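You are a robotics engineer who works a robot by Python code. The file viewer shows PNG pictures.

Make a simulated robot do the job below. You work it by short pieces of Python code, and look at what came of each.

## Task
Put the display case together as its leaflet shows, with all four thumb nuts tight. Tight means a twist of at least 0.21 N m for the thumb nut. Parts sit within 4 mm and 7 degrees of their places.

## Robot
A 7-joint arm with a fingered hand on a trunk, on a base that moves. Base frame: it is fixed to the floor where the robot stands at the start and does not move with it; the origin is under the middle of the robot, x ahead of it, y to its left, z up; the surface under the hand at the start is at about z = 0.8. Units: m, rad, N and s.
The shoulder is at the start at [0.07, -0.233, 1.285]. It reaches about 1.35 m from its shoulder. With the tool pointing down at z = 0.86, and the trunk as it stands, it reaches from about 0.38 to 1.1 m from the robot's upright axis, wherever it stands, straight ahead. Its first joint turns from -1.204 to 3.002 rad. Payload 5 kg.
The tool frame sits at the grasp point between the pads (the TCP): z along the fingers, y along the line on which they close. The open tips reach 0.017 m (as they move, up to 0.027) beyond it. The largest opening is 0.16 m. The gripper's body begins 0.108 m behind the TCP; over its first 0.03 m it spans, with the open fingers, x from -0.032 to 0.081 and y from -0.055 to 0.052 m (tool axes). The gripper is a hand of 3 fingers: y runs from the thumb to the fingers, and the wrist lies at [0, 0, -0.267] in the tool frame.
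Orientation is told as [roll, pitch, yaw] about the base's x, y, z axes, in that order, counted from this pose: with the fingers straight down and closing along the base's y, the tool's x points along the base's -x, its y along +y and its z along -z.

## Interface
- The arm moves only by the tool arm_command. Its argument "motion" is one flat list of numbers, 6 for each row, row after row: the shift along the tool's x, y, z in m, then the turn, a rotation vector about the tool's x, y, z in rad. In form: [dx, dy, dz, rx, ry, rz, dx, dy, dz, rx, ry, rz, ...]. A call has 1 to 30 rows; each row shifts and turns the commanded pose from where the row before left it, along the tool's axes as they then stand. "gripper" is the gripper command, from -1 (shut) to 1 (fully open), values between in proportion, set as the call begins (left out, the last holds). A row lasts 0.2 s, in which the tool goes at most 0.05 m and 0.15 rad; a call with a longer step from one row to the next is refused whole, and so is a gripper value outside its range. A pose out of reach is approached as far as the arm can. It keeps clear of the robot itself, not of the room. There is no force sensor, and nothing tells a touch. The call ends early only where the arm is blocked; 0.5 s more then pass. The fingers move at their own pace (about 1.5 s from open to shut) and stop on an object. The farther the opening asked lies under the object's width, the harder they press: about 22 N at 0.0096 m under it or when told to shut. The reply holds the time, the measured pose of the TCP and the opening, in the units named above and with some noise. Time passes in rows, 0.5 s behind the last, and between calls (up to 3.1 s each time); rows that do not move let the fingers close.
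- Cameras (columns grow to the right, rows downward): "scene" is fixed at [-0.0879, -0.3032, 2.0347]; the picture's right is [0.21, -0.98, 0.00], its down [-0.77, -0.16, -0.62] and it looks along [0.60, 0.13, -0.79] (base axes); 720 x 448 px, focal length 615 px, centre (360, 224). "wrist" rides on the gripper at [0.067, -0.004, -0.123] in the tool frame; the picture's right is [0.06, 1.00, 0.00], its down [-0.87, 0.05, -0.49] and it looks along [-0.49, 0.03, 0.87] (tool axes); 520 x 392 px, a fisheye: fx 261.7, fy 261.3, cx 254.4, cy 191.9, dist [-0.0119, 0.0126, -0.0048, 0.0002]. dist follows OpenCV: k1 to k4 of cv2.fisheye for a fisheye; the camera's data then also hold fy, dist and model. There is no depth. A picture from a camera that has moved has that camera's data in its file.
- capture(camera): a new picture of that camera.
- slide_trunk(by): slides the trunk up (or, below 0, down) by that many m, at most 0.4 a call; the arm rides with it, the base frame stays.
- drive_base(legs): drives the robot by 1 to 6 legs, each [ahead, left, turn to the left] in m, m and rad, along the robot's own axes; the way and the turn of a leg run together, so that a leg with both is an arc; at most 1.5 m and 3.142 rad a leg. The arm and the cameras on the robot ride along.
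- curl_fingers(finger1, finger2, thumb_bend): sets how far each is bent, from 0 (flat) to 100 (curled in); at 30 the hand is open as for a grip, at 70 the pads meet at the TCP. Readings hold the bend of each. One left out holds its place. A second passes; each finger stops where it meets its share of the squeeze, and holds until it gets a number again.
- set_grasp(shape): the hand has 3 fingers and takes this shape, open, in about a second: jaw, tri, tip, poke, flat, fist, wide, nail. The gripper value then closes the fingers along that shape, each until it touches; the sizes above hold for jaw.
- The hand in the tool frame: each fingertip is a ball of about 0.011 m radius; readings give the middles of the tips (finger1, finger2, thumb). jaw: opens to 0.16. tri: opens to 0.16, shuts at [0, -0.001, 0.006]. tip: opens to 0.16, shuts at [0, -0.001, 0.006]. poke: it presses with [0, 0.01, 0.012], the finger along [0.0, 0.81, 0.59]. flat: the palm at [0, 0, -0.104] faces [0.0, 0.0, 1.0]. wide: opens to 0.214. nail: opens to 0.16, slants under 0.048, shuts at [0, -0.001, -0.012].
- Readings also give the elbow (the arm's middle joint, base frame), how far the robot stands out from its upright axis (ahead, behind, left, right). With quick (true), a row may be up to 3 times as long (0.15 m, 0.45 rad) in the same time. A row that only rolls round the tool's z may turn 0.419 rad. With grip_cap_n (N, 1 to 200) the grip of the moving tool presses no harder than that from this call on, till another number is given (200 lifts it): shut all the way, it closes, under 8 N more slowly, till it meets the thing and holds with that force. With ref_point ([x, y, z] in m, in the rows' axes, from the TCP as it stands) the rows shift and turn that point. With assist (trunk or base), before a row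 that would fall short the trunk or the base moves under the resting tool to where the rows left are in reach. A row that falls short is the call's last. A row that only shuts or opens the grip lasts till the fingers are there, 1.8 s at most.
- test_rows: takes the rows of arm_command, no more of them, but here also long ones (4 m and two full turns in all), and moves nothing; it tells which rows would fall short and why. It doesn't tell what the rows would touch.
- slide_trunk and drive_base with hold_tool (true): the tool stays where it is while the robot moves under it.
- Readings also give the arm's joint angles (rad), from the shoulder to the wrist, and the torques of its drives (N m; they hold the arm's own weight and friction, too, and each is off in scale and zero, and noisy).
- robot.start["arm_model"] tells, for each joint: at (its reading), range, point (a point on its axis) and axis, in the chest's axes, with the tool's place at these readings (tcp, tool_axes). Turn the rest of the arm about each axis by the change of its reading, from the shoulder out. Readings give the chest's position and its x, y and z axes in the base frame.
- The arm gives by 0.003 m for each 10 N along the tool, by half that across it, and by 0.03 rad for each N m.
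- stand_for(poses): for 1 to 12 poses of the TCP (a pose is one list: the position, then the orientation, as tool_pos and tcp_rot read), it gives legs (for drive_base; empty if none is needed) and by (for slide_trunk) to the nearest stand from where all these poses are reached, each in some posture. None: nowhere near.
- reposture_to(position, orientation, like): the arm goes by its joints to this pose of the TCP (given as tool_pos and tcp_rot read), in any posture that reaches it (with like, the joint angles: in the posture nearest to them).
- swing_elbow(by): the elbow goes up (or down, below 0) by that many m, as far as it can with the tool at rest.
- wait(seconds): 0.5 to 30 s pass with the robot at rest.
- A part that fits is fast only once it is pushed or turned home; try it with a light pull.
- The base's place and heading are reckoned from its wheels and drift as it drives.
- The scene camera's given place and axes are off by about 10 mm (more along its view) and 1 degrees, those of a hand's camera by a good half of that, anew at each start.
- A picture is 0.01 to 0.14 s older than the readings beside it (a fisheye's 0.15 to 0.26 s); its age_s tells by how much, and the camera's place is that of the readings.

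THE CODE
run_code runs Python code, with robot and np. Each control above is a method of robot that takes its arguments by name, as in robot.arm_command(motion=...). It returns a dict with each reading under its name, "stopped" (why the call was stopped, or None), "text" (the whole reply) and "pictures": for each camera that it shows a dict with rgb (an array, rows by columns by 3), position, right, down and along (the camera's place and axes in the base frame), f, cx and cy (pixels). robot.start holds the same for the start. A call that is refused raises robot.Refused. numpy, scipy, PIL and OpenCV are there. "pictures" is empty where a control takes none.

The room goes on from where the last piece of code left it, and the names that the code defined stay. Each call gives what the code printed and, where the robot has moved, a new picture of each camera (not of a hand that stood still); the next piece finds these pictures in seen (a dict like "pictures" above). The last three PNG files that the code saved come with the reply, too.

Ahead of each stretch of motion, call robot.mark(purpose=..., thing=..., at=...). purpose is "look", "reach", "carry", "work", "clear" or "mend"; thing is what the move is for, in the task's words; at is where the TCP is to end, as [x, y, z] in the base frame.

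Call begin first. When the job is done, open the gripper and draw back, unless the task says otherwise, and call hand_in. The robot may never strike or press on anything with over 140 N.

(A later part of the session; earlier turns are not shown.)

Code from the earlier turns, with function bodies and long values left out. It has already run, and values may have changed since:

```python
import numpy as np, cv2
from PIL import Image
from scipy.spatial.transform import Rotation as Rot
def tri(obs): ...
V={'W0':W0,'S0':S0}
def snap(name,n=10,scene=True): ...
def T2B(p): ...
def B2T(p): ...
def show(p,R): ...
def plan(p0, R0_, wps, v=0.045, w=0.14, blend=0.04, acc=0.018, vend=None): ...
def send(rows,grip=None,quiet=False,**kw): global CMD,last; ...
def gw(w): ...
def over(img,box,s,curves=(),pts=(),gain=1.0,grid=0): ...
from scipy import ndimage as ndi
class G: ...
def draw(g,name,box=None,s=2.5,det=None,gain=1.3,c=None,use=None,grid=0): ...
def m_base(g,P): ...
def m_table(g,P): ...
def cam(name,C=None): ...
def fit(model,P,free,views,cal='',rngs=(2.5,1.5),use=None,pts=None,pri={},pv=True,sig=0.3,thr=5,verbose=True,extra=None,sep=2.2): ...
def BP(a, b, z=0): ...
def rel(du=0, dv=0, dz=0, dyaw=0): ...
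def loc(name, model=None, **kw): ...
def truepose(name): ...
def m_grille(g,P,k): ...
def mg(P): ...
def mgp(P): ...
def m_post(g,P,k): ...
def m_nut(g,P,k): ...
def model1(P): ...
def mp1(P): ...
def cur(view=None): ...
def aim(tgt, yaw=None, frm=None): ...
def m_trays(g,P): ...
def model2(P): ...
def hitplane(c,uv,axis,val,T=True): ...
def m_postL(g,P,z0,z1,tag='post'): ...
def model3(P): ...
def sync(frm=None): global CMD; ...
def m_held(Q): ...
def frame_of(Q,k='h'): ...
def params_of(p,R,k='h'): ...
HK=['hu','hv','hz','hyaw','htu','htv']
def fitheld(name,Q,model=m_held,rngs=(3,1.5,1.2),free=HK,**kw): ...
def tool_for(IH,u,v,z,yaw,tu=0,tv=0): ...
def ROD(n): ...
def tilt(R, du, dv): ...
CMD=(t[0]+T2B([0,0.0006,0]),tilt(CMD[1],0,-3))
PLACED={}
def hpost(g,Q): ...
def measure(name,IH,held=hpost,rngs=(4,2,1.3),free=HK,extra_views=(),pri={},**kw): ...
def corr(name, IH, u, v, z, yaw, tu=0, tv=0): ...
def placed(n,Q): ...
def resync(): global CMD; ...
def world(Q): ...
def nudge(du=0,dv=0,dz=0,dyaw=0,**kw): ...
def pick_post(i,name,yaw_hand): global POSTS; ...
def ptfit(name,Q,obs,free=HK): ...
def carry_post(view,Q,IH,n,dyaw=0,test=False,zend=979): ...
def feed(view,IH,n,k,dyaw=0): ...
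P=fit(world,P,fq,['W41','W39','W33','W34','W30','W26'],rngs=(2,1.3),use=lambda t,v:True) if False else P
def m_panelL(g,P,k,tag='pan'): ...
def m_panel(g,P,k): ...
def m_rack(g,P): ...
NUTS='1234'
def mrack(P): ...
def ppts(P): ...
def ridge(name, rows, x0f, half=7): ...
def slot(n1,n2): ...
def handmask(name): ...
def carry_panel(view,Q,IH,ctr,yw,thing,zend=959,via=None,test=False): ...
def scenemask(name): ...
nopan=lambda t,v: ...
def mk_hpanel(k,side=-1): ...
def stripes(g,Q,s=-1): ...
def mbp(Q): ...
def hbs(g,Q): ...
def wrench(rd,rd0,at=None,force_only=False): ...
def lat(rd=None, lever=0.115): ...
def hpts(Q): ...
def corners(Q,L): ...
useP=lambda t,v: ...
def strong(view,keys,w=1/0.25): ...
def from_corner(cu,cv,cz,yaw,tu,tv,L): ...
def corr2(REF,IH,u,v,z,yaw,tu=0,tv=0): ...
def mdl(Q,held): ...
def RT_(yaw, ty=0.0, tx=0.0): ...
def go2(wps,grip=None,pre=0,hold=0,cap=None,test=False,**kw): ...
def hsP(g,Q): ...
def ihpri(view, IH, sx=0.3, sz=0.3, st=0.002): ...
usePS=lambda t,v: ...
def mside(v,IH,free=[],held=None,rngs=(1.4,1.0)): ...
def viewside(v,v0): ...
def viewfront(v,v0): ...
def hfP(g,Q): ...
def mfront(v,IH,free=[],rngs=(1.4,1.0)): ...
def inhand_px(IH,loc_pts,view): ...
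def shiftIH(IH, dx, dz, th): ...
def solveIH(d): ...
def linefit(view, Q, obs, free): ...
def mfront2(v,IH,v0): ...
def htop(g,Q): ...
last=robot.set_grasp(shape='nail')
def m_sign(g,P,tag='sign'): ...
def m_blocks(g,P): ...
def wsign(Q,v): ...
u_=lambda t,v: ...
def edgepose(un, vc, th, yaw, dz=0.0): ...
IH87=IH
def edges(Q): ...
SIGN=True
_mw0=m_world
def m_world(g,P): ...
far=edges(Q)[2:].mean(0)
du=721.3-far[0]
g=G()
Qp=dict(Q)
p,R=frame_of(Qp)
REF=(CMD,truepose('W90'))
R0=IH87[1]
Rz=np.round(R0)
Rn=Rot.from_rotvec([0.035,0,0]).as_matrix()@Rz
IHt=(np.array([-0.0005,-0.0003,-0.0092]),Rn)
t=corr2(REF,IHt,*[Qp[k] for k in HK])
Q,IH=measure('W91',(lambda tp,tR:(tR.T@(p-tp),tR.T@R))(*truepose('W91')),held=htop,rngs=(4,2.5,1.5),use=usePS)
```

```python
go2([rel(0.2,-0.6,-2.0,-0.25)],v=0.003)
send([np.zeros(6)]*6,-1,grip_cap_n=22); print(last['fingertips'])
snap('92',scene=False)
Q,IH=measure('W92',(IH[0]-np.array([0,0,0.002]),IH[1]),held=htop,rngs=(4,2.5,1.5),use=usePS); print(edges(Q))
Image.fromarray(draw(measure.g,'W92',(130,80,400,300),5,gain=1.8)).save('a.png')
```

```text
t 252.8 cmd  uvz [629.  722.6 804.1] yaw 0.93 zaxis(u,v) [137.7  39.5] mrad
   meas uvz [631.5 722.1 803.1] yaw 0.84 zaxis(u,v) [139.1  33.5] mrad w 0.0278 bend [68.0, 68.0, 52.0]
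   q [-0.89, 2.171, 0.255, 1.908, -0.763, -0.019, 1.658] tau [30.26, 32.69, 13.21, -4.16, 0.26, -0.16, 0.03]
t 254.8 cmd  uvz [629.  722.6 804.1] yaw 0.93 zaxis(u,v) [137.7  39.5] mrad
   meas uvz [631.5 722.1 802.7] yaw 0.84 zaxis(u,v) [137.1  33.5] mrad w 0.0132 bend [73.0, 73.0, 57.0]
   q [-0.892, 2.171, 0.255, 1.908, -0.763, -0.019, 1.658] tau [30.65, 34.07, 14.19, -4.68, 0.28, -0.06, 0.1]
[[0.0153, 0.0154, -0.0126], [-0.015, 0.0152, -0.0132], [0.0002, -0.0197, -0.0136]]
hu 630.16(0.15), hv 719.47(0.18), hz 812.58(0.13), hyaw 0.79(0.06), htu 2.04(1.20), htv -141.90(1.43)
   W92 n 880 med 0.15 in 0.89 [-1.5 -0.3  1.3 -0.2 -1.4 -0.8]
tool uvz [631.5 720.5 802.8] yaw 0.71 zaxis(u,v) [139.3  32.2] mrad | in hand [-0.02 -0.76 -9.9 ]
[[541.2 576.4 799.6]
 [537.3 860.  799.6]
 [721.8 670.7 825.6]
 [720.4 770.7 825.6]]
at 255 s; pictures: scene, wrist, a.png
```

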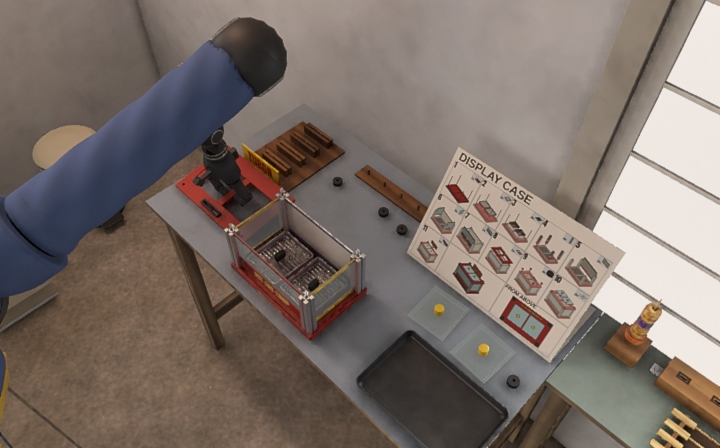

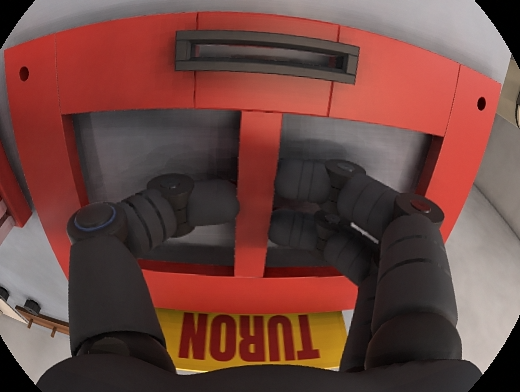

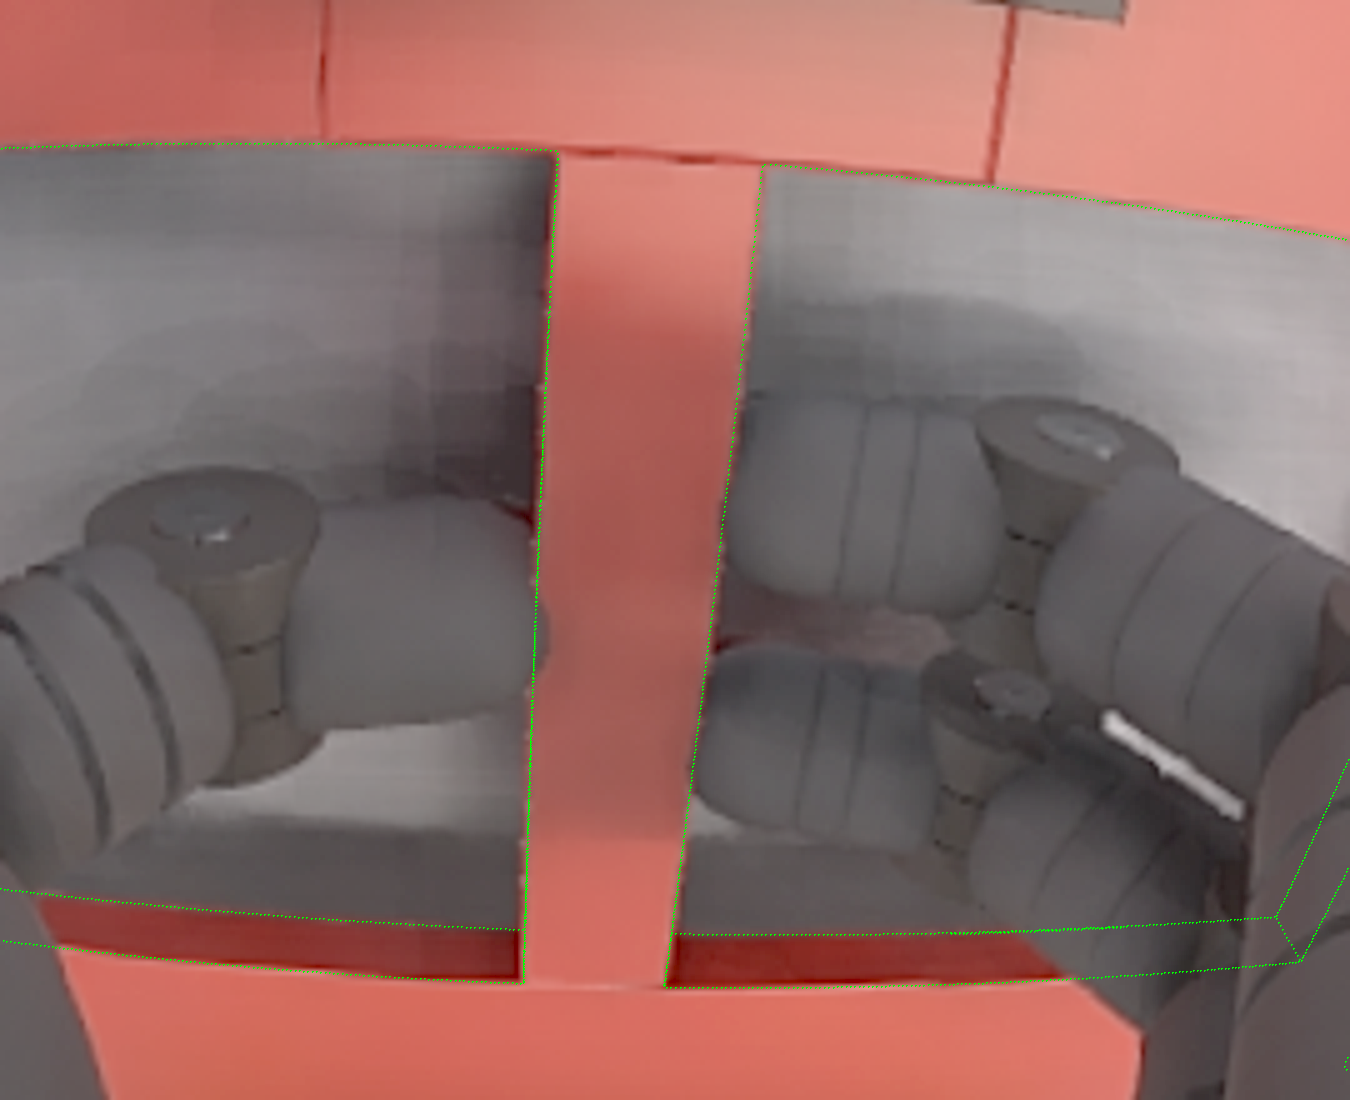

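```python
robot.mark(purpose='carry',thing='top frame',at=list(T2B((0.578,0.400,0.941))))
REF=(CMD,truepose('W92')); IH92=IH
wps=[corr2(REF,IH,629,719.5,819,0.8,0,-125),corr2(REF,IH,612,719.5,838,0.8,0,0)]
go2(wps,v=[0.004,0.008],w=0.035,acc=0.004,blend=0.003,hold=2); print(last['fingertips'])
snap('93',scene=False)
Q,IH=measure('W93',IH,held=htop,rngs=(5,3,1.5),use=usePS); print(edges(Q))
print(Rot.from_matrix(IH[1]@IH92[1].T).as_rotvec()*1e3)
Image.fromarray(draw(measure.g,'W93',None,2.8,gain=1.6)).save('a.png')
```

```text
t 257.7 cmd  uvz [609.5 722.6 829.5] yaw 0.94 zaxis(u,v) [-3.7 37.4] mrad
   meas uvz [612.1 722.8 829.2] yaw 1.01 zaxis(u,v) [-5.5 33.4] mrad w 0.0125 bend [73.0, 73.0, 57.0]
   q [-0.843, 2.154, 0.264, 1.883, -0.799, 0.166, 1.63] tau [30.27, 37.7, 15.13, -5.04, 0.16, -0.1, 0.09]
[[0.0153, 0.0154, -0.0126], [-0.0148, 0.0144, -0.0118], [0.0002, -0.0197, -0.0136]]
hu 611.63(0.13), hv 720.51(0.16), hz 837.75(0.14), hyaw 0.90(0.05), htu -5.43(1.19), htv 8.21(1.25)
   W93 n 1130 med 0.15 in 0.92 [-0.1 -0.6  0.7  0.4  0.2 -0.7]
tool uvz [611.6 721.7 828.3] yaw 0.73 zaxis(u,v) [-4.4 35.5] mrad | in hand [-0.01 -0.81 -9.53]
[[522.  577.3 839.3]
 [517.5 860.9 837.8]
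 [704.3 672.  837.3]
 [702.7 771.9 836.7]]
[10.72704756  6.03221759 -1.28905801]
at 258 s; pictures: scene, wrist, a.png
```

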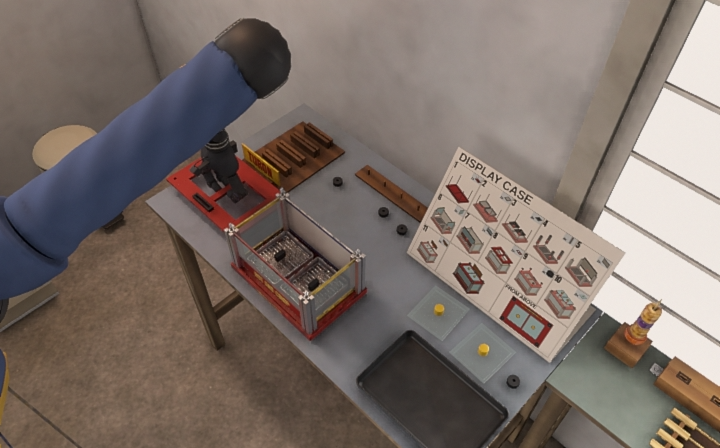

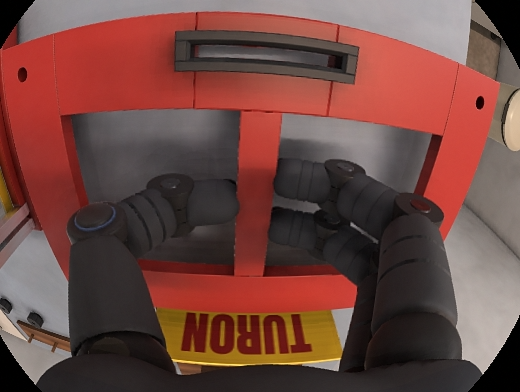

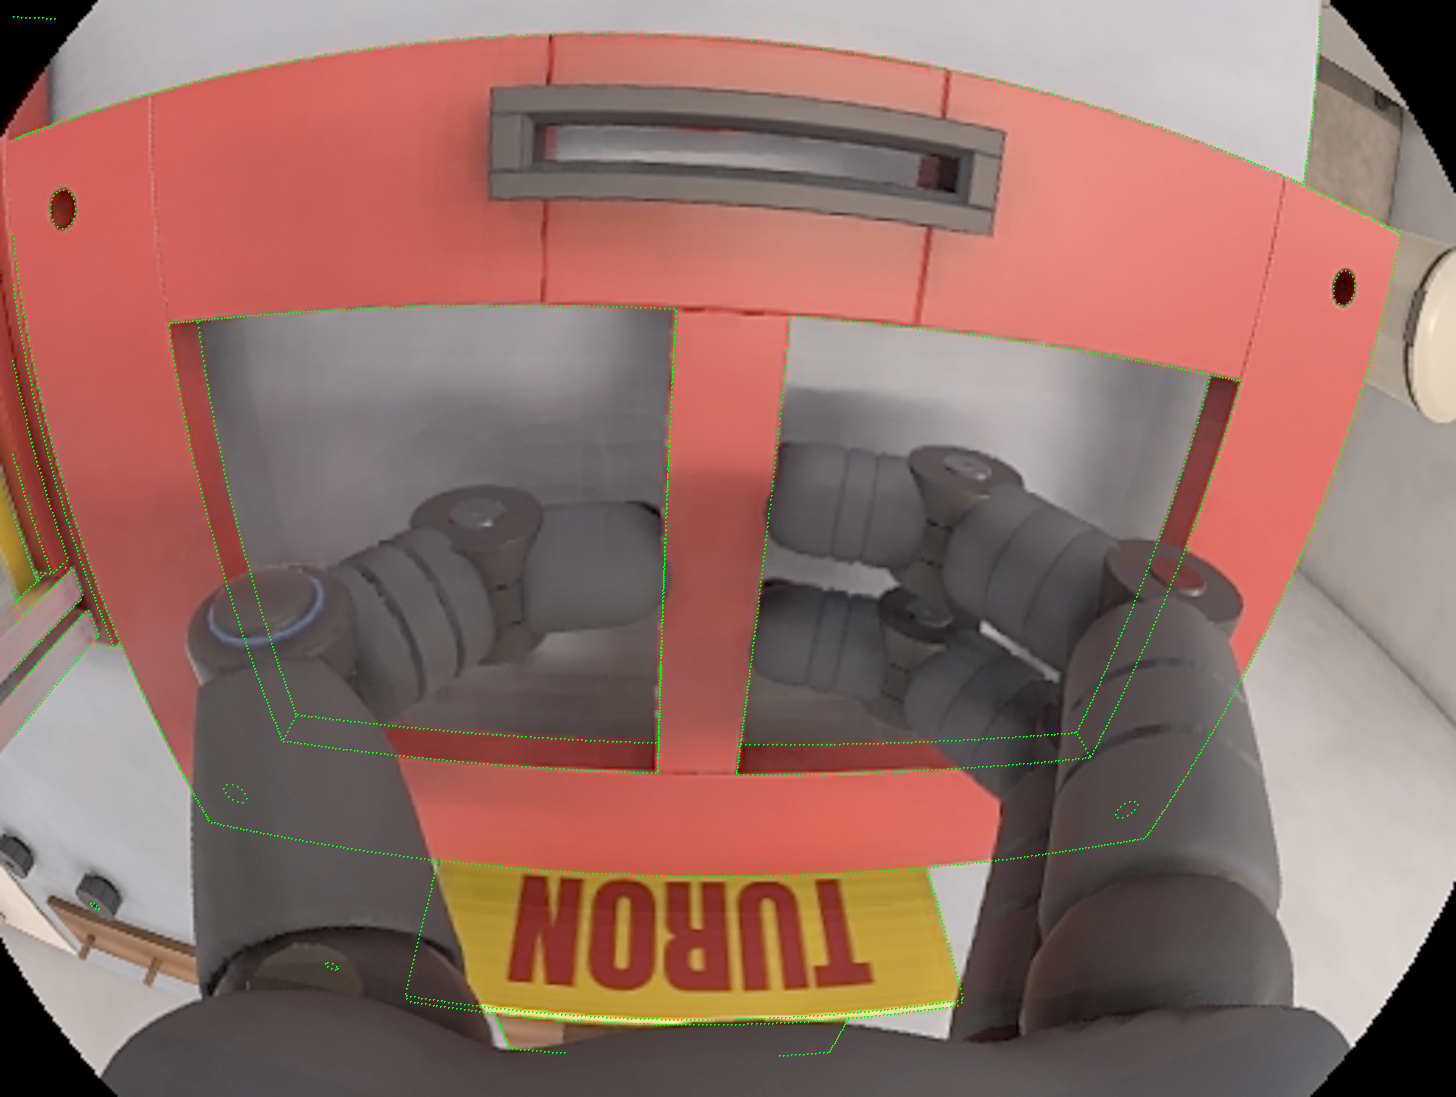

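```python
REF=(CMD,truepose('W93')); IH93=IH
wps=[corr2(REF,IH,604,723,908,0.9),corr2(REF,IH,595,725,1000,32)]
go2(wps,v=0.016,w=0.085,acc=0.004,blend=0.03,hold=2); print(last['fingertips'])
snap('94',scene=False)
Q,IH=measure('W94',IH,held=htop,rngs=(4,2.5,1.5),use=usePS)
print(Rot.from_matrix(IH[1]@IH93[1].T).as_rotvec()*1e3)
Image.fromarray(draw(measure.g,'W94',None,2.5,gain=1.4)).save('a.png')
```

```text
t 262.0 cmd  uvz [592.3 727.  991.7] yaw 32.04 zaxis(u,v) [-18.3  39. ] mrad
   meas uvz [594.4 726.6 990.7] yaw 31.90 zaxis(u,v) [-17.3  39.3] mrad w 0.0125 bend [73.0, 73.0, 57.0]
   q [-0.513, 2.208, 0.183, 1.967, -0.932, 0.354, 1.126] tau [26.99, 46.53, 15.85, -7.41, 0.11, 0.02, 0.19]
[[0.0153, 0.0154, -0.0126], [-0.0148, 0.0144, -0.0118], [0.0002, -0.0197, -0.0136]]
hu 594.84(0.27), hv 724.64(0.26), hz 999.41(0.18), hyaw 31.93(0.05), htu -1.67(1.15), htv -0.46(1.22)
   W94 n 1324 med 0.17 in 0.89 [-0.9  1.   0.2 -2.1  0.3 -0.9]
tool uvz [594.2 725.9 990. ] yaw 31.66 zaxis(u,v) [-14.   37.6] mrad | in hand [ 0.01 -1.07 -9.49]
[ 0.0766871   4.12104084 -1.55850526]
at 262 s; pictures: scene, wrist, a.png
```

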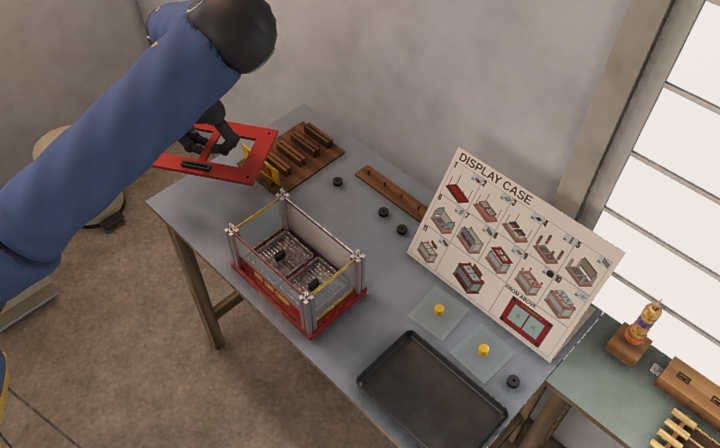

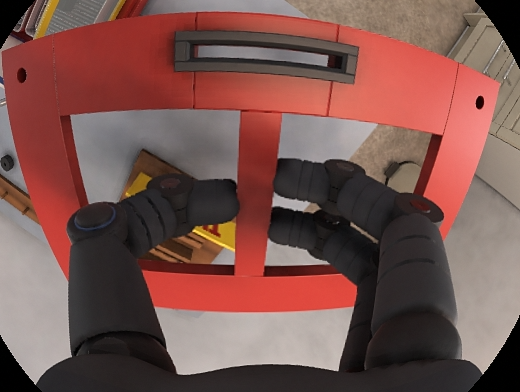

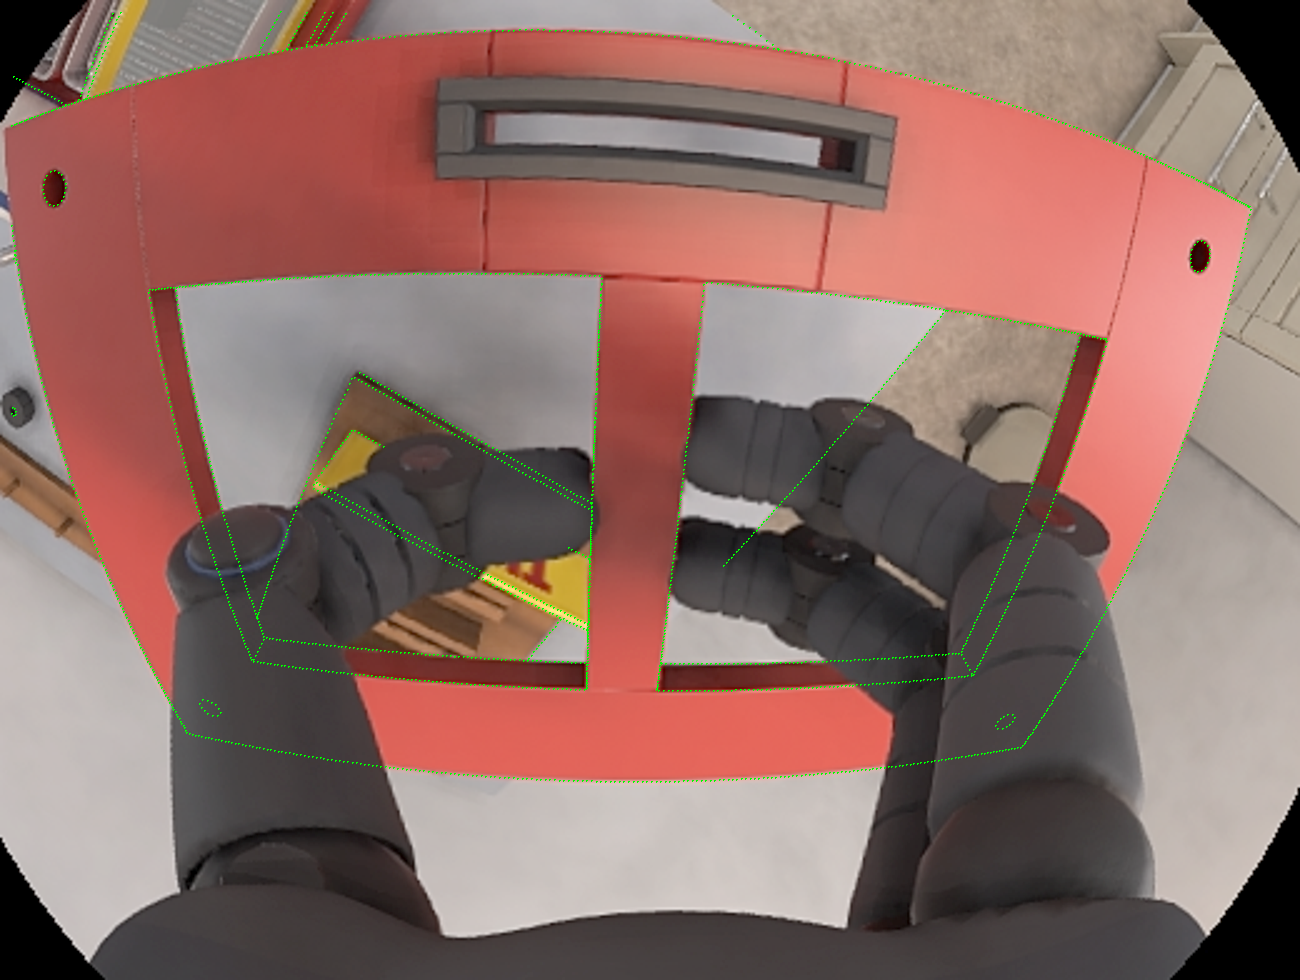

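```python
REF=(CMD,truepose('W94')); IH94=IH
wps=[corr2(REF,IH,585,560,1001,108),corr2(REF,IH,577.1,399.0,998,180.9),corr2(REF,IH,577.1,399.0,984,180.9)]
kw=dict(v=[0.02,0.02,0.007],w=0.115,acc=0.007,blend=[0.05,0.006])
print(len(plan(*CMD,[(T2B(a[0]),a[1]) for a in wps],**kw)))
go2(wps,hold=2,**kw); print(last['fingertips'])
snap('95'); scenemask('S95')
Q,IH=measure('W95',IH,held=htop,rngs=(4,2.5,1.5),use=usePS)
print(Rot.from_matrix(IH[1]@IH94[1].T).as_rotvec()*1e3)
Image.fromarray(draw(measure.g,'W95',None,2.8,gain=1.4,det=fit.D['W95'])).save('a.png')
Image.fromarray(draw(measure.g,'S95',(205,165,385,345),6,gain=1.4)).save('b.png')
```

```text
30
t 268.9 cmd  uvz [575.2 398.6 976.3] yaw -178.98 zaxis(u,v) [ -4.9 -44.5] mrad
   meas uvz [576.3 399.1 975.9] yaw -179.14 zaxis(u,v) [ -4.4 -44.6] mrad w 0.0118 bend [73.0, 73.0, 57.0]
   q [0.01, 2.351, -0.764, 2.155, -0.628, 0.312, -1.808] tau [9.95, 59.0, 10.14, -8.01, -0.29, -0.07, 0.14]
[[0.0157, 0.0143, -0.0125], [-0.0148, 0.0144, -0.0118], [0.0, -0.0201, -0.0128]]
hu 573.98(0.31), hv 400.17(0.21), hz 985.27(0.38), hyaw -178.84(0.06), htu -27.76(1.25), htv -8.54(1.33)
   W95 n 1206 med 0.15 in 0.94 [-1.5  0.8  0.6 -1.4 -0.9 -1.5]
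tool uvz [573.9 398.5 976.2] yaw -179.27 zaxis(u,v) [ -3.8 -44.4] mrad | in hand [ 0.01 -1.24 -9.13]
[-24.53461916   4.20434391  -2.43304183]
at 269 s; pictures: scene, wrist, a.png, b.png
```

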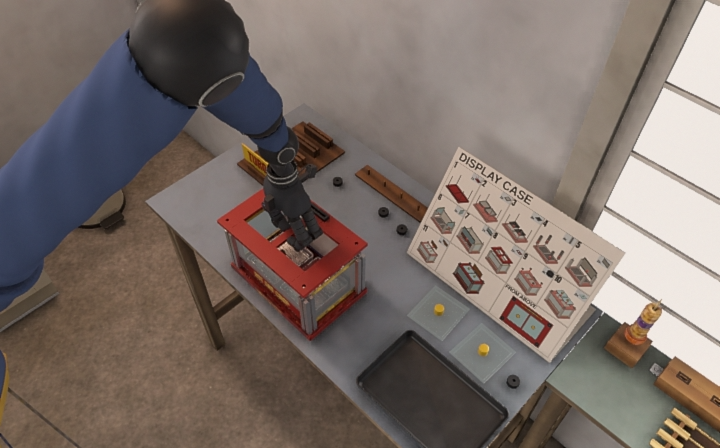

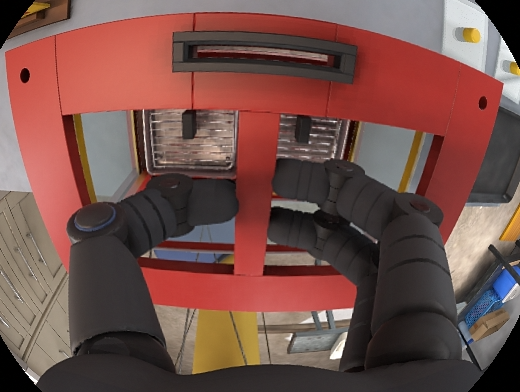

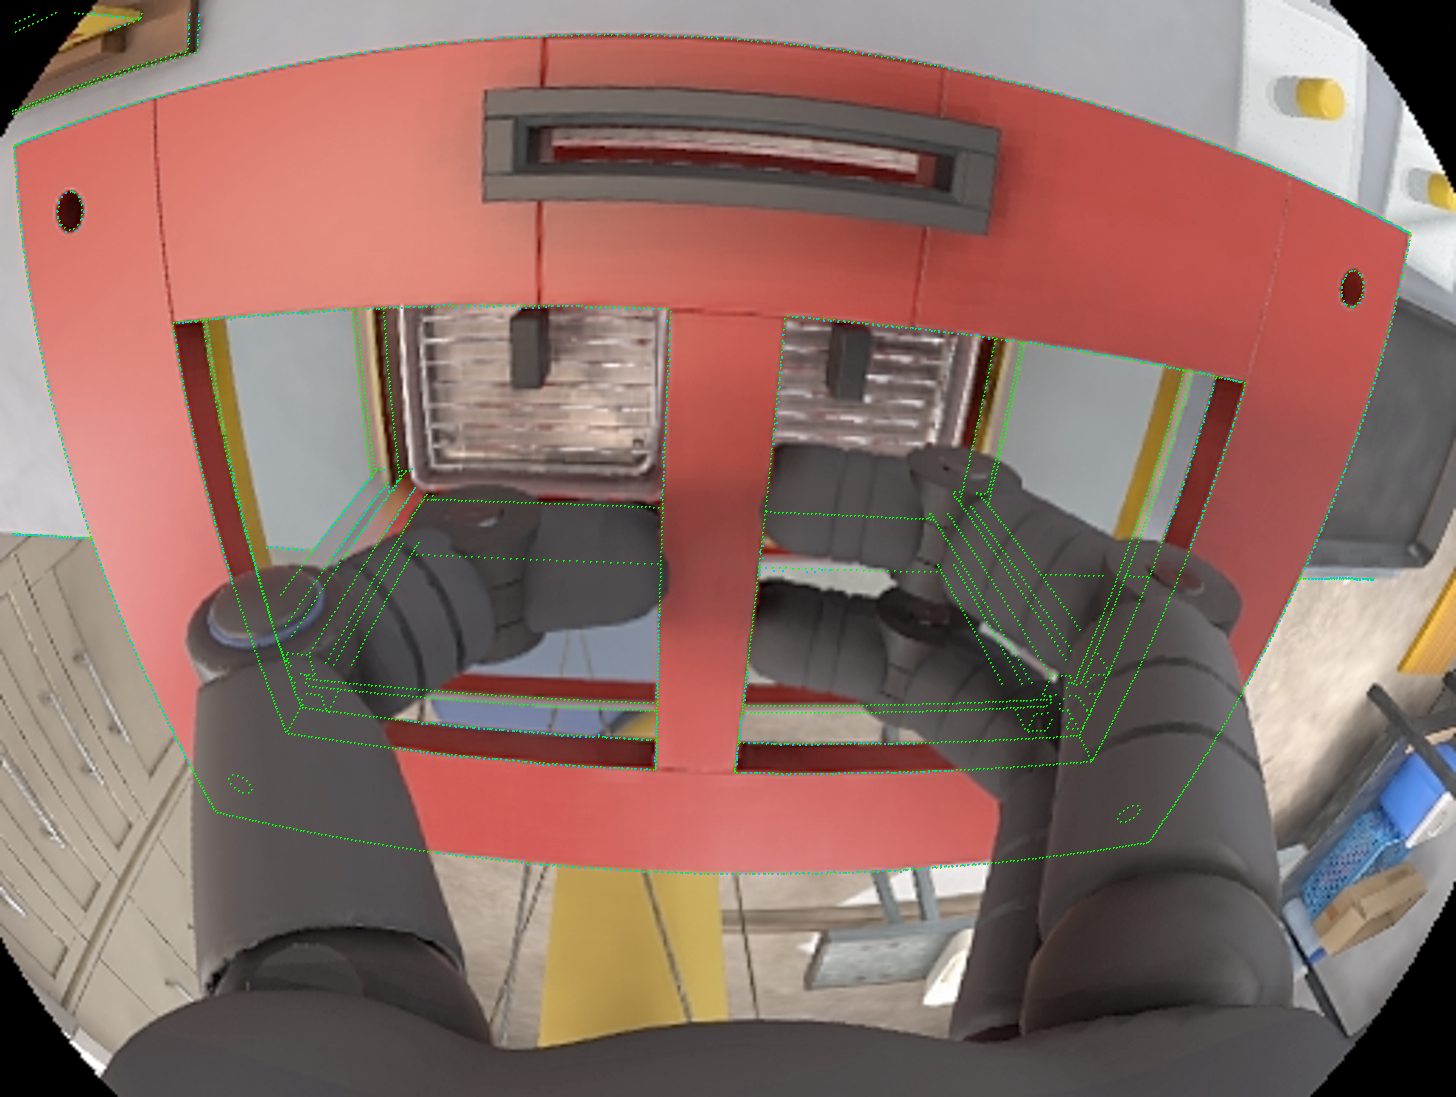

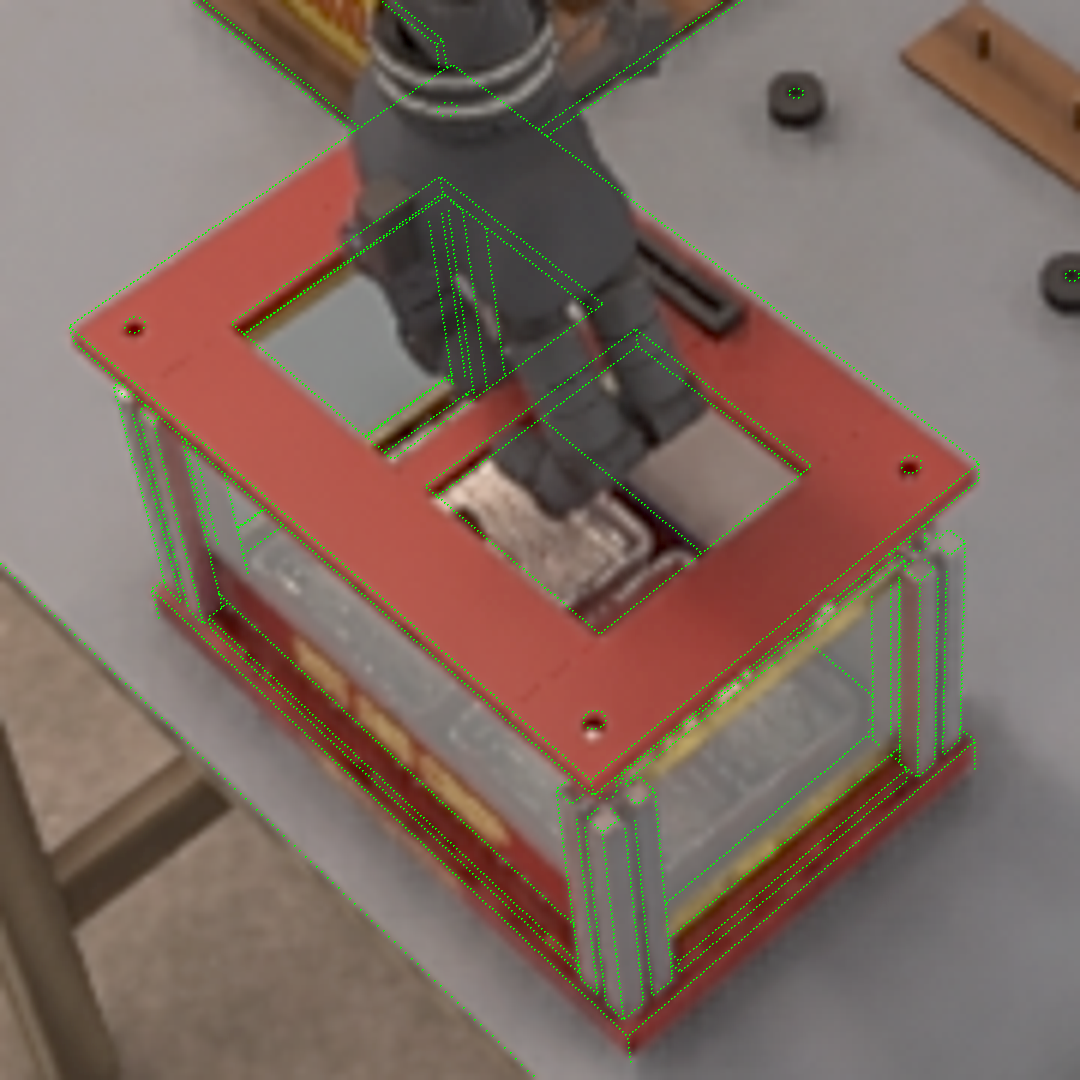

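```python
P.update(hLu=577.,hLv=457.,hLyaw=1.,hRu=578.,hRv=343.,hRyaw=1.,hzA=831.,hzB=851.,bt0=112.5,bt1=120.3,ft0=112.5,bb1=8.)
# first guess of the handles from two views
for v,box in(('W57',(90,80,230,140)),('W64',(270,85,390,145))):
    pass
Image.fromarray(np.vstack([over(V['W57']['rgb'],(85,85,215,140),9,gain=1.3,grid=10),over(V['W64']['rgb'],(265,90,395,145),9,gain=1.3,grid=10)])).save('a.png')
Image.fromarray(np.hstack([over(V['W72']['rgb'],(300,70,360,120),9,gain=1.3,grid=10),over(V['W52']['rgb'],(135,50,195,100),9,gain=1.3,grid=10)])).save('b.png')
```

```text
at 269 s; pictures: a.png, b.png
```

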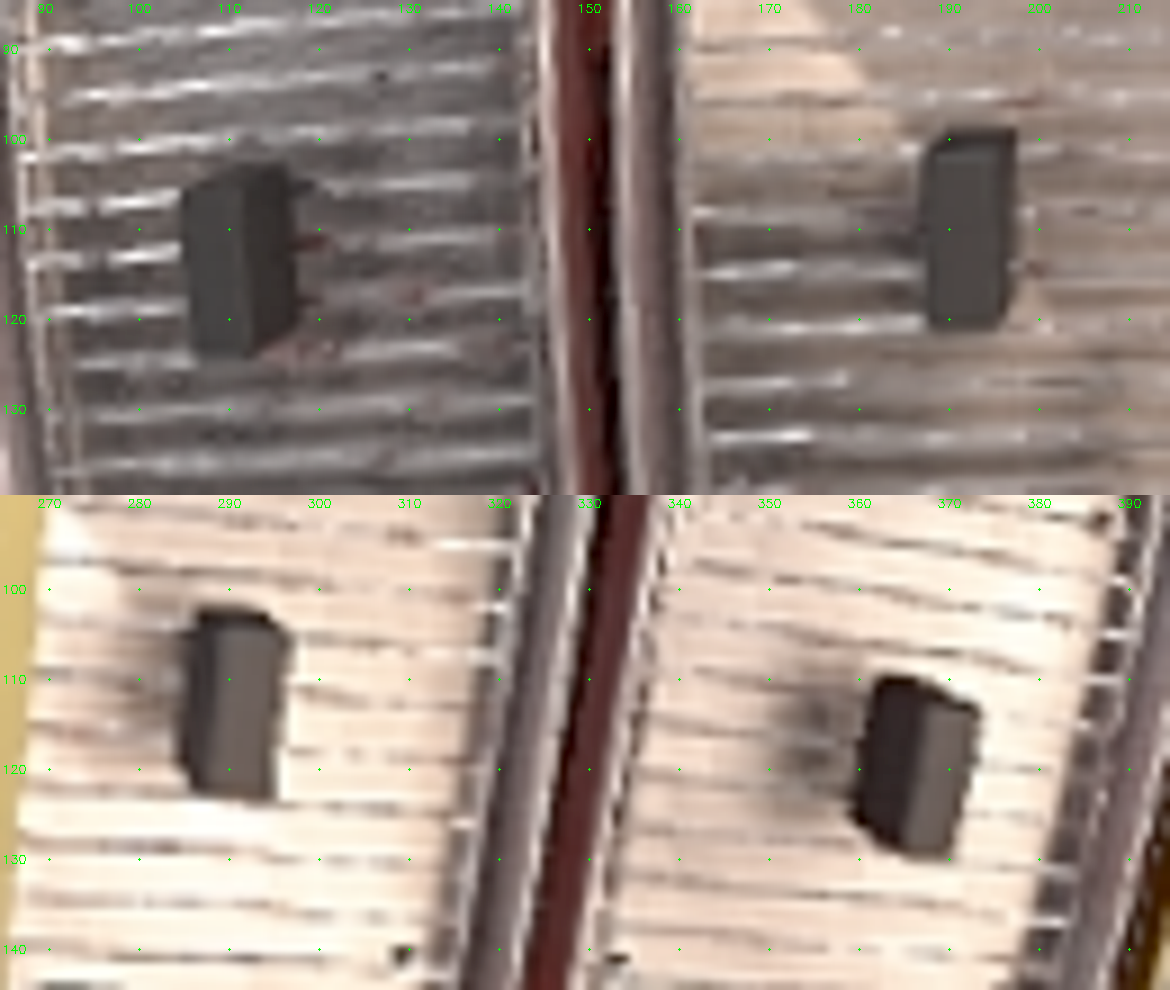

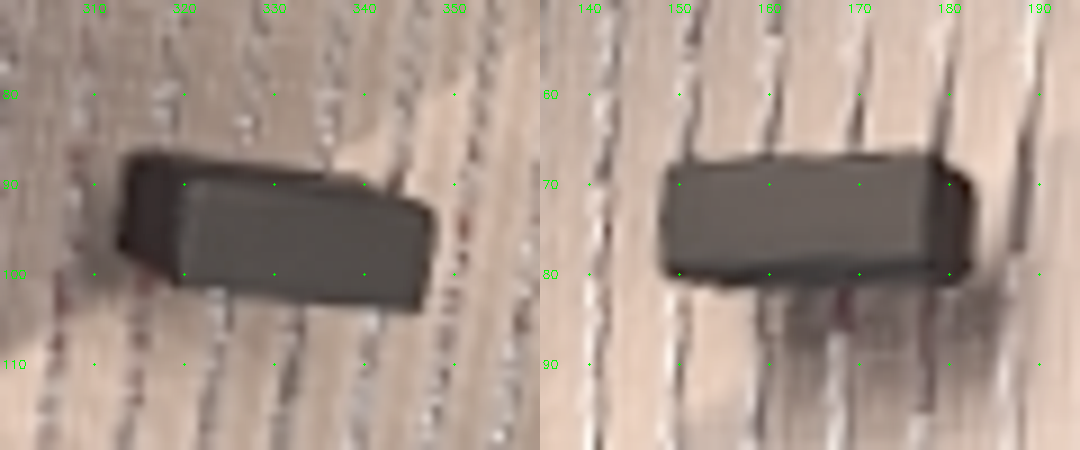

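```python
XL,r=tri([(cam('W57'),(191.3,111.2)),(cam('W64'),(369.3,121.0)),(cam('W72'),(333.3,96.6)),(cam('W52'),(163.0,72.6))]); print(B2T(XL)*1e3,r)
XR,r=tri([(cam('W57'),(108.6,114.8)),(cam('W64'),(292.3,114.0))]); print(B2T(XR)*1e3,r)
P.update(hLu=B2T(XL)[0]*1e3,hLv=B2T(XL)[1]*1e3,hRu=B2T(XR)[0]*1e3,hRv=B2T(XR)[1]*1e3,hzB=XL[2]*1e3,hzA=XL[2]*1e3-20)
def m_handles(g,P):
    for k in 'LR':
        g.fr(P['h'+k+'u'],P['h'+k+'v'],0,P['h'+k+'yaw']); g.cub(-P['hA'],P['hA'],-P['hB'],P['hB'],P['hzA'],P['hzB'],'hdl',bot=False)
def m_bands(g,P,ks=('s1','s2','fp')):
    for k in ks:
        L=P['Lf' if k=='fp' else 'Ls']-6; g.fr(*[P[k+x] for x in('u','v','z','yaw','tu','tv')]); g.cub(-1.6,1.6,-L,L,P['bt0'],P['bt1'],'band'+k,vert=False)
def whd(Q):
    g=G(); m_base(g,Q); m_table(g,Q); m_handles(g,Q); return g.done()
vs=['W49','W50','W51','W52','W55','W56','W57','W58','W61','W62','W63','W64','W68','W69','W70','W71','W72']
Q=fit(whd,P,['hLu','hLv','hLyaw','hRu','hRv','hRyaw','hzB','hzA','hA','hB'],vs,rngs=(2.5,1.3),use=lambda t,v:t=='hdl',pv=False)
P.update({k:Q[k] for k in ['hLu','hLv','hLyaw','hRu','hRv','hRyaw','hzB','hzA','hA','hB']})
Image.fromarray(np.vstack([draw(whd(P),'W57',(85,85,215,140),9),draw(whd(P),'W64',(265,90,395,145),9)])).save('a.png')
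```

```text
[575.14446321 460.76529124 851.77269262] [array([1.1, 0.2]), array([-0.5,  0.7]), array([ 0.3, -0.8]), array([-2. ,  1.8])]
[576.76629341 342.7722455  854.25466151] [array([-0. , -0.1]), array([-0. ,  0.1])]
hLu 574.76(0.08), hLv 460.18(0.06), hLyaw 0.95(0.54), hRu 576.92(0.14), hRv 342.34(0.09), hRyaw 0.77(0.77), hzB 854.22(0.15), hzA 831.77(15.00), hA 13.55(0.07), hB 5.75(0.05)
   W49 n 37 med 0.29 in 0.57 
   W50 n 20 med 0.34 in 0.60 
   W51 n 27 med 0.64 in 0.26 
   W52 n 29 med 0.67 in 0.41 
   W55 n 30 med 0.21 in 0.80 
   W56 n 32 med 0.20 in 0.72 
   W57 n 33 med 0.18 in 0.70 
   W58 n 52 med 0.21 in 0.75 
   W61 n 28 med 0.42 in 0.57 
   W62 n 28 med 0.29 in 0.75 
   W63 n 30 med 0.40 in 0.67 
   W64 n 31 med 0.29 in 0.81 
   W68 n 18 med 0.27 in 0.78 
   W69 n 17 med 0.29 in 0.65 
   W70 n 18 med 0.24 in 0.67 
   W71 n 18 med 0.32 in 0.61 
   W72 n 26 med 0.21 in 0.85
at 269 s; pictures: a.png
```

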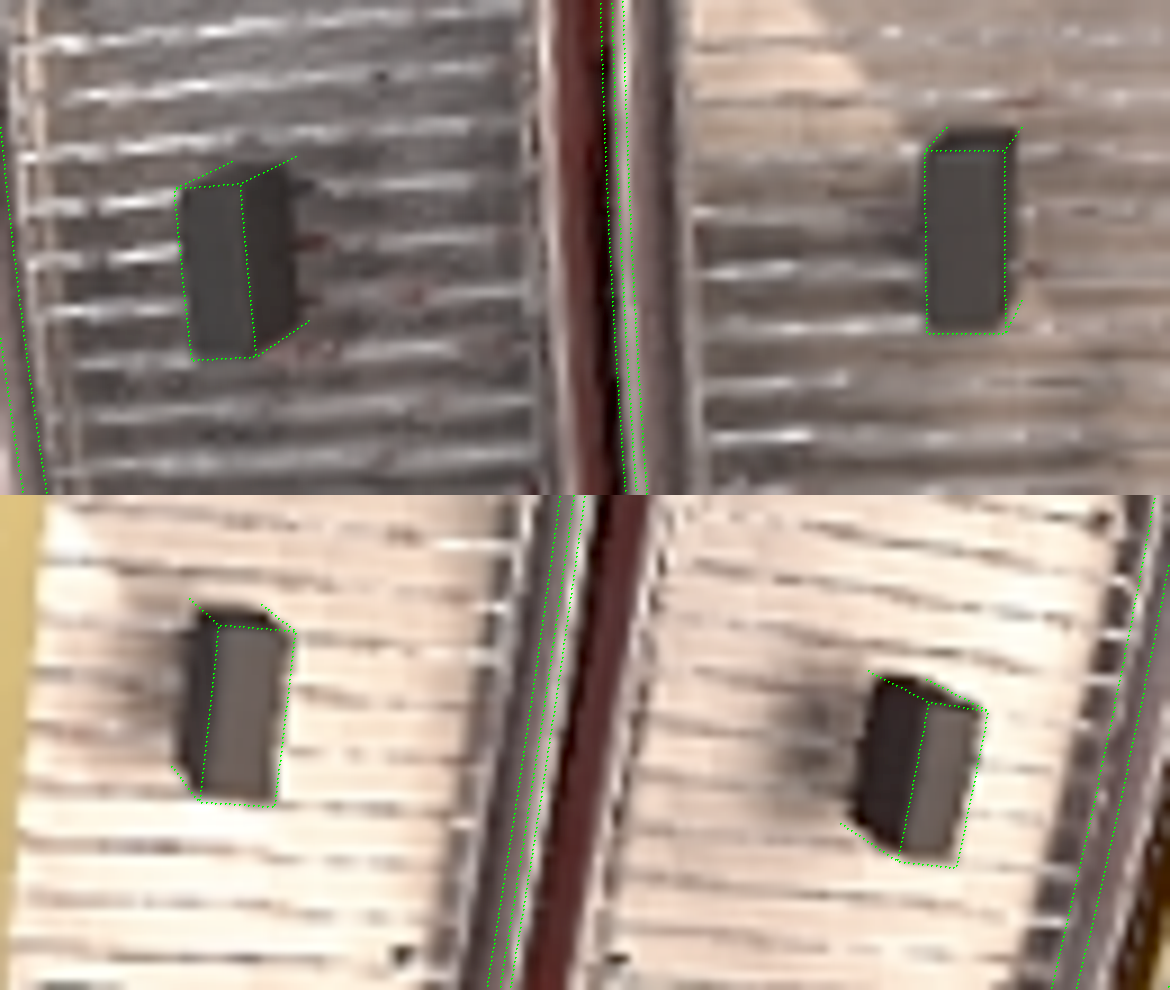

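```python
def wcase(Q,v):
    g=G(); m_base(g,Q); m_trays0(g,Q); m_table(g,Q); m_rack(g,Q); m_handles(g,Q)
    for i in NUTS: m_nut(g,Q,'n'+i)
    for n in PLACED:
        g.fr(Q['q'+n+'u'],Q['q'+n+'v'],Q['zb'],Q['q'+n+'yaw']); m_postL(g,Q,0,130,'qpost')
    m_panel(g,Q,'bp'); n=int(v[1:])
    m_bands(g,Q,['s1']+(['s2'] if n>65 else [])+(['fp'] if n>72 else []))
    return g.done()
wcase.perview=True
def m_trays0(g,P):
    g.fr(P['bu'],P['bv'],0,P['byaw']); g.solid(-63,62,-112,112,P['zb'],836)
vs=['W61','W62','W63','W64','W65','W68','W69','W70','W71','W72','W73','W77','W85','S85','S94']
scenemask('S85')
vs=[v for v in vs if v in V]
fr=['hLu','hLv','hRu','hRv','hzB','s1v','s2v','fpu','bpu','bpz','bt0','bt1','qBLu','qBLv','qBRu','qBRv','qFLu','qFLv','qFRu','qFRv']
Q=fit(wcase,P,fr,vs,rngs=(1.6,1.2),use=lambda t,v:True)
Pn={k:Q[k] for k in fr}
```

```text
hLu 574.90(0.10), hLv 460.50(0.09), hRu 577.42(0.16), hRv 342.88(0.14), hzB 853.49(0.20), s1v 526.20(0.07), s2v 274.99(0.21), fpu 502.00(15.00), bpu 652.17(0.22), bpz 828.13(0.24), bt0 111.16(0.12), bt1 120.21(0.16), qBLu 649.97(0.06), qBLv 526.28(0.06), qBRu 654.46(0.15), qBRv 275.83(0.07), qFLu 500.33(0.04), qFLv 524.95(0.06), qFRu 503.59(0.06), qFRv 275.06(0.07)
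   W61 n 1044 med 0.26 in 0.73 [-1.7 -0.1  1.   1.   0.4  1.2]
   W62 n 1093 med 0.24 in 0.78 [-0.7 -0.5  0.3  0.7  0.4  1.1]
   W63 n 1109 med 0.24 in 0.80 [-1.6  0.1 -0.   1.3  0.3  0. ]
   W64 n 1103 med 0.23 in 0.80 [-0.4 -0.7  0.   0.6  0.5 -0.7]
   W65 n 1369 med 0.26 in 0.78 [-1.8 -0.4  0.7  2.1  1.3 -0.3]
   W68 n 680 med 0.24 in 0.78 [-1.   0.7 -1.2 -0.6  0.1  0.1]
   W69 n 814 med 0.23 in 0.78 [-0.2  0.8 -0.3 -0.5 -0.1 -0.4]
   W70 n 834 med 0.24 in 0.77 [-1.5 -0.1  1.   1.1  0.4 -1. ]
   W71 n 867 med 0.23 in 0.77 [-1.8  1.4 -0.3  0.7  0.2  0.6]
   W72 n 1470 med 0.24 in 0.79 [-1.5 -0.1  1.5 -0.9 -1.4 -1.4]
   W73 n 983 med 0.25 in 0.72 [ 0.4  1.2  1.7  0.7 -1.2 -3.2]
   W77 n 907 med 0.16 in 0.86 [ 0.4 -0.2  0.8 -1.   0.3 -1.3]
   W85 n 713 med 0.12 in 0.84 [-1.4  0.1  0.9  0.7  0.2 -1.1]
   S85 n 492 med 0.13 in 0.88
at 269 s; pictures: none, as the robot has not moved
```

```python
P.update(Pn)
Q=fit(wcase,P,['fpu','fpz'],['S85','S73','S77'],rngs=(1.6,1.2),use=lambda t,v:t=='bandfp',pri={'fpu':(502,0.5),'fpz':(828.2,0.7)}); P['fpu']=Q['fpu']; P['fpz']=Q['fpz']
def mtop(view,IH,views,pri={},rngs=(2.5,1.5,1.2),ex=None):
    tp,tR=truepose(view); Q=dict(P); Q.update(params_of(tp+tR@IH[0],tR@IH[1]))
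    def md(Q):
        g=G(); m_base(g,Q); m_trays0(g,Q); m_table(g,Q); m_rack(g,Q); m_handles(g,Q); m_sign(g,Q)
        for i in NUTS: m_nut(g,Q,'n'+i)
        for n in PLACED:
            g.fr(Q['q'+n+'u'],Q['q'+n+'v'],Q['zb'],Q['q'+n+'yaw']); m_postL(g,Q,0,130,'qpost')
        m_panel(g,Q,'bp'); m_bands(g,Q); g.fr(*[Q[k] for k in HK]); htop(g,Q); return g.done()
    Q=fit(md,Q,list(HK),views,rngs=rngs,pri={k:(Q[k],s) for k,s in pri.items()},use=lambda t,v:True,extra=ex)
    p,R=frame_of(Q); tp,tR=truepose(view); mtop.g=md(Q)
    print('   tool',show(tp,tR),'| in hand',(tR.T@(p-tp)*1e3).round(2)); return Q,(tR.T@(p-tp),tR.T@R)
def holes(Q):
    g=G().fr(*[Q[k] for k in HK]); o={}
    for n,(s,t) in dict(FL=(1,-1),BL=(-1,-1),BR=(-1,1),FR=(1,1)).items():
        x=B2T(g.X((s*P['ra'],t*P['rb'],0)))*1e3; o[n]=np.r_[x[:2]-ROD(n),x[2]].round(1)
    return o
# hand mask for the nail shape
def nailmask(v):
    im=V[v]['rgb'].astype(int); m=((im.max(2)<110)&(np.ptp(im,axis=2)<16)); m[:150]=False
    m=ndi.binary_opening(m,iterations=2); m=ndi.binary_closing(m,iterations=2); lab,n=ndi.label(m); sz=np.bincount(lab.ravel()); V[v]['mask']=ndi.binary_dilation((sz[lab]>1500)&(lab>0),iterations=3)
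nailmask('W95')
Qa,IHa=mtop('W95',IH,['W95']); print(holes(Qa))
Qb,IHb=mtop('W95',IHa,['S95'],pri={'hz':0.5}); print(holes(Qb))
Q,IH=mtop('W95',IHa,['W95','S95']); print(holes(Q))
Image.fromarray(draw(mtop.g,'W95',None,2.8,gain=1.4,det=fit.D['W95'])).save('a.png')
Image.fromarray(draw(mtop.g,'S95',(205,165,385,345),7,gain=1.4,det=fit.D['S95'])).save('b.png')
```

```text
fpu 502.00(0.50), fpz 828.20(0.70)
   S85 n 0 med 0.00 in 0.00 
   S73 n 0 med 0.00 in 0.00 
   S77 n 0 med 0.00 in 0.00 
hu 573.99(0.21), hv 400.48(0.15), hz 984.69(0.10), hyaw -178.86(0.05), htu -27.34(1.08), htv -8.56(1.32)
   W95 n 1509 med 0.17 in 0.87 [-1.8  0.5  1.1 -1.4 -1.4 -1.4]
   tool uvz [574.  398.8 975.6] yaw -179.28 zaxis(u,v) [ -3.8 -44. ] mrad | in hand [ 0.01 -1.24 -9.12]
{'FL': array([-3.600e+00,  1.000e-01,  9.807e+02]), 'BL': array([-3.600e+00,  8.000e-01,  9.819e+02]), 'BR': array([-2.600e+00,  9.000e-01,  9.887e+02]), 'FR': array([-2.600e+00,  2.000e-01,  9.875e+02])}
hu 571.89(0.30), hv 398.43(0.37), hz 984.60(0.49), hyaw -178.84(0.12), htu -30.08(2.25), htv -4.32(4.44)
   S95 n 547 med 0.11 in 0.91 
   tool uvz [574.  398.8 975.6] yaw -179.28 zaxis(u,v) [ -3.8 -44. ] mrad | in hand [-2.11  0.77 -8.93]
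{'FL': array([ -5.7,  -2. , 980.6]), 'BL': array([ -5.8,  -1.3, 981.1]), 'BR': array([ -4.6,  -1.2, 988.6]), 'FR': array([ -4.6,  -1.8, 988.1])}
hu 573.52(0.15), hv 399.96(0.12), hz 984.37(0.10), hyaw -178.94(0.04), htu -24.31(0.86), htv -9.68(1.18)
   W95 n 1503 med 0.19 in 0.86 [-1.   0.8  1.6 -0.6 -4.1 -1.1]
   S95 n 564 med 0.21 in 0.73 
   tool uvz [573.5 398.4 975.3] yaw -179.38 zaxis(u,v) [ -3.3 -41.7] mrad | in hand [-0.02 -1.14 -9.09]
{'FL': array([-3.900e+00, -3.000e-01,  9.806e+02]), 'BL': array([-3.90e+00,  1.00e-01,  9.82e+02]), 'BR': array([-3.200e+00,  2.000e-01,  9.881e+02]), 'FR': array([-3.200e+00, -2.000e-01,  9.867e+02])}
at 269 s; pictures: a.png, b.png
```

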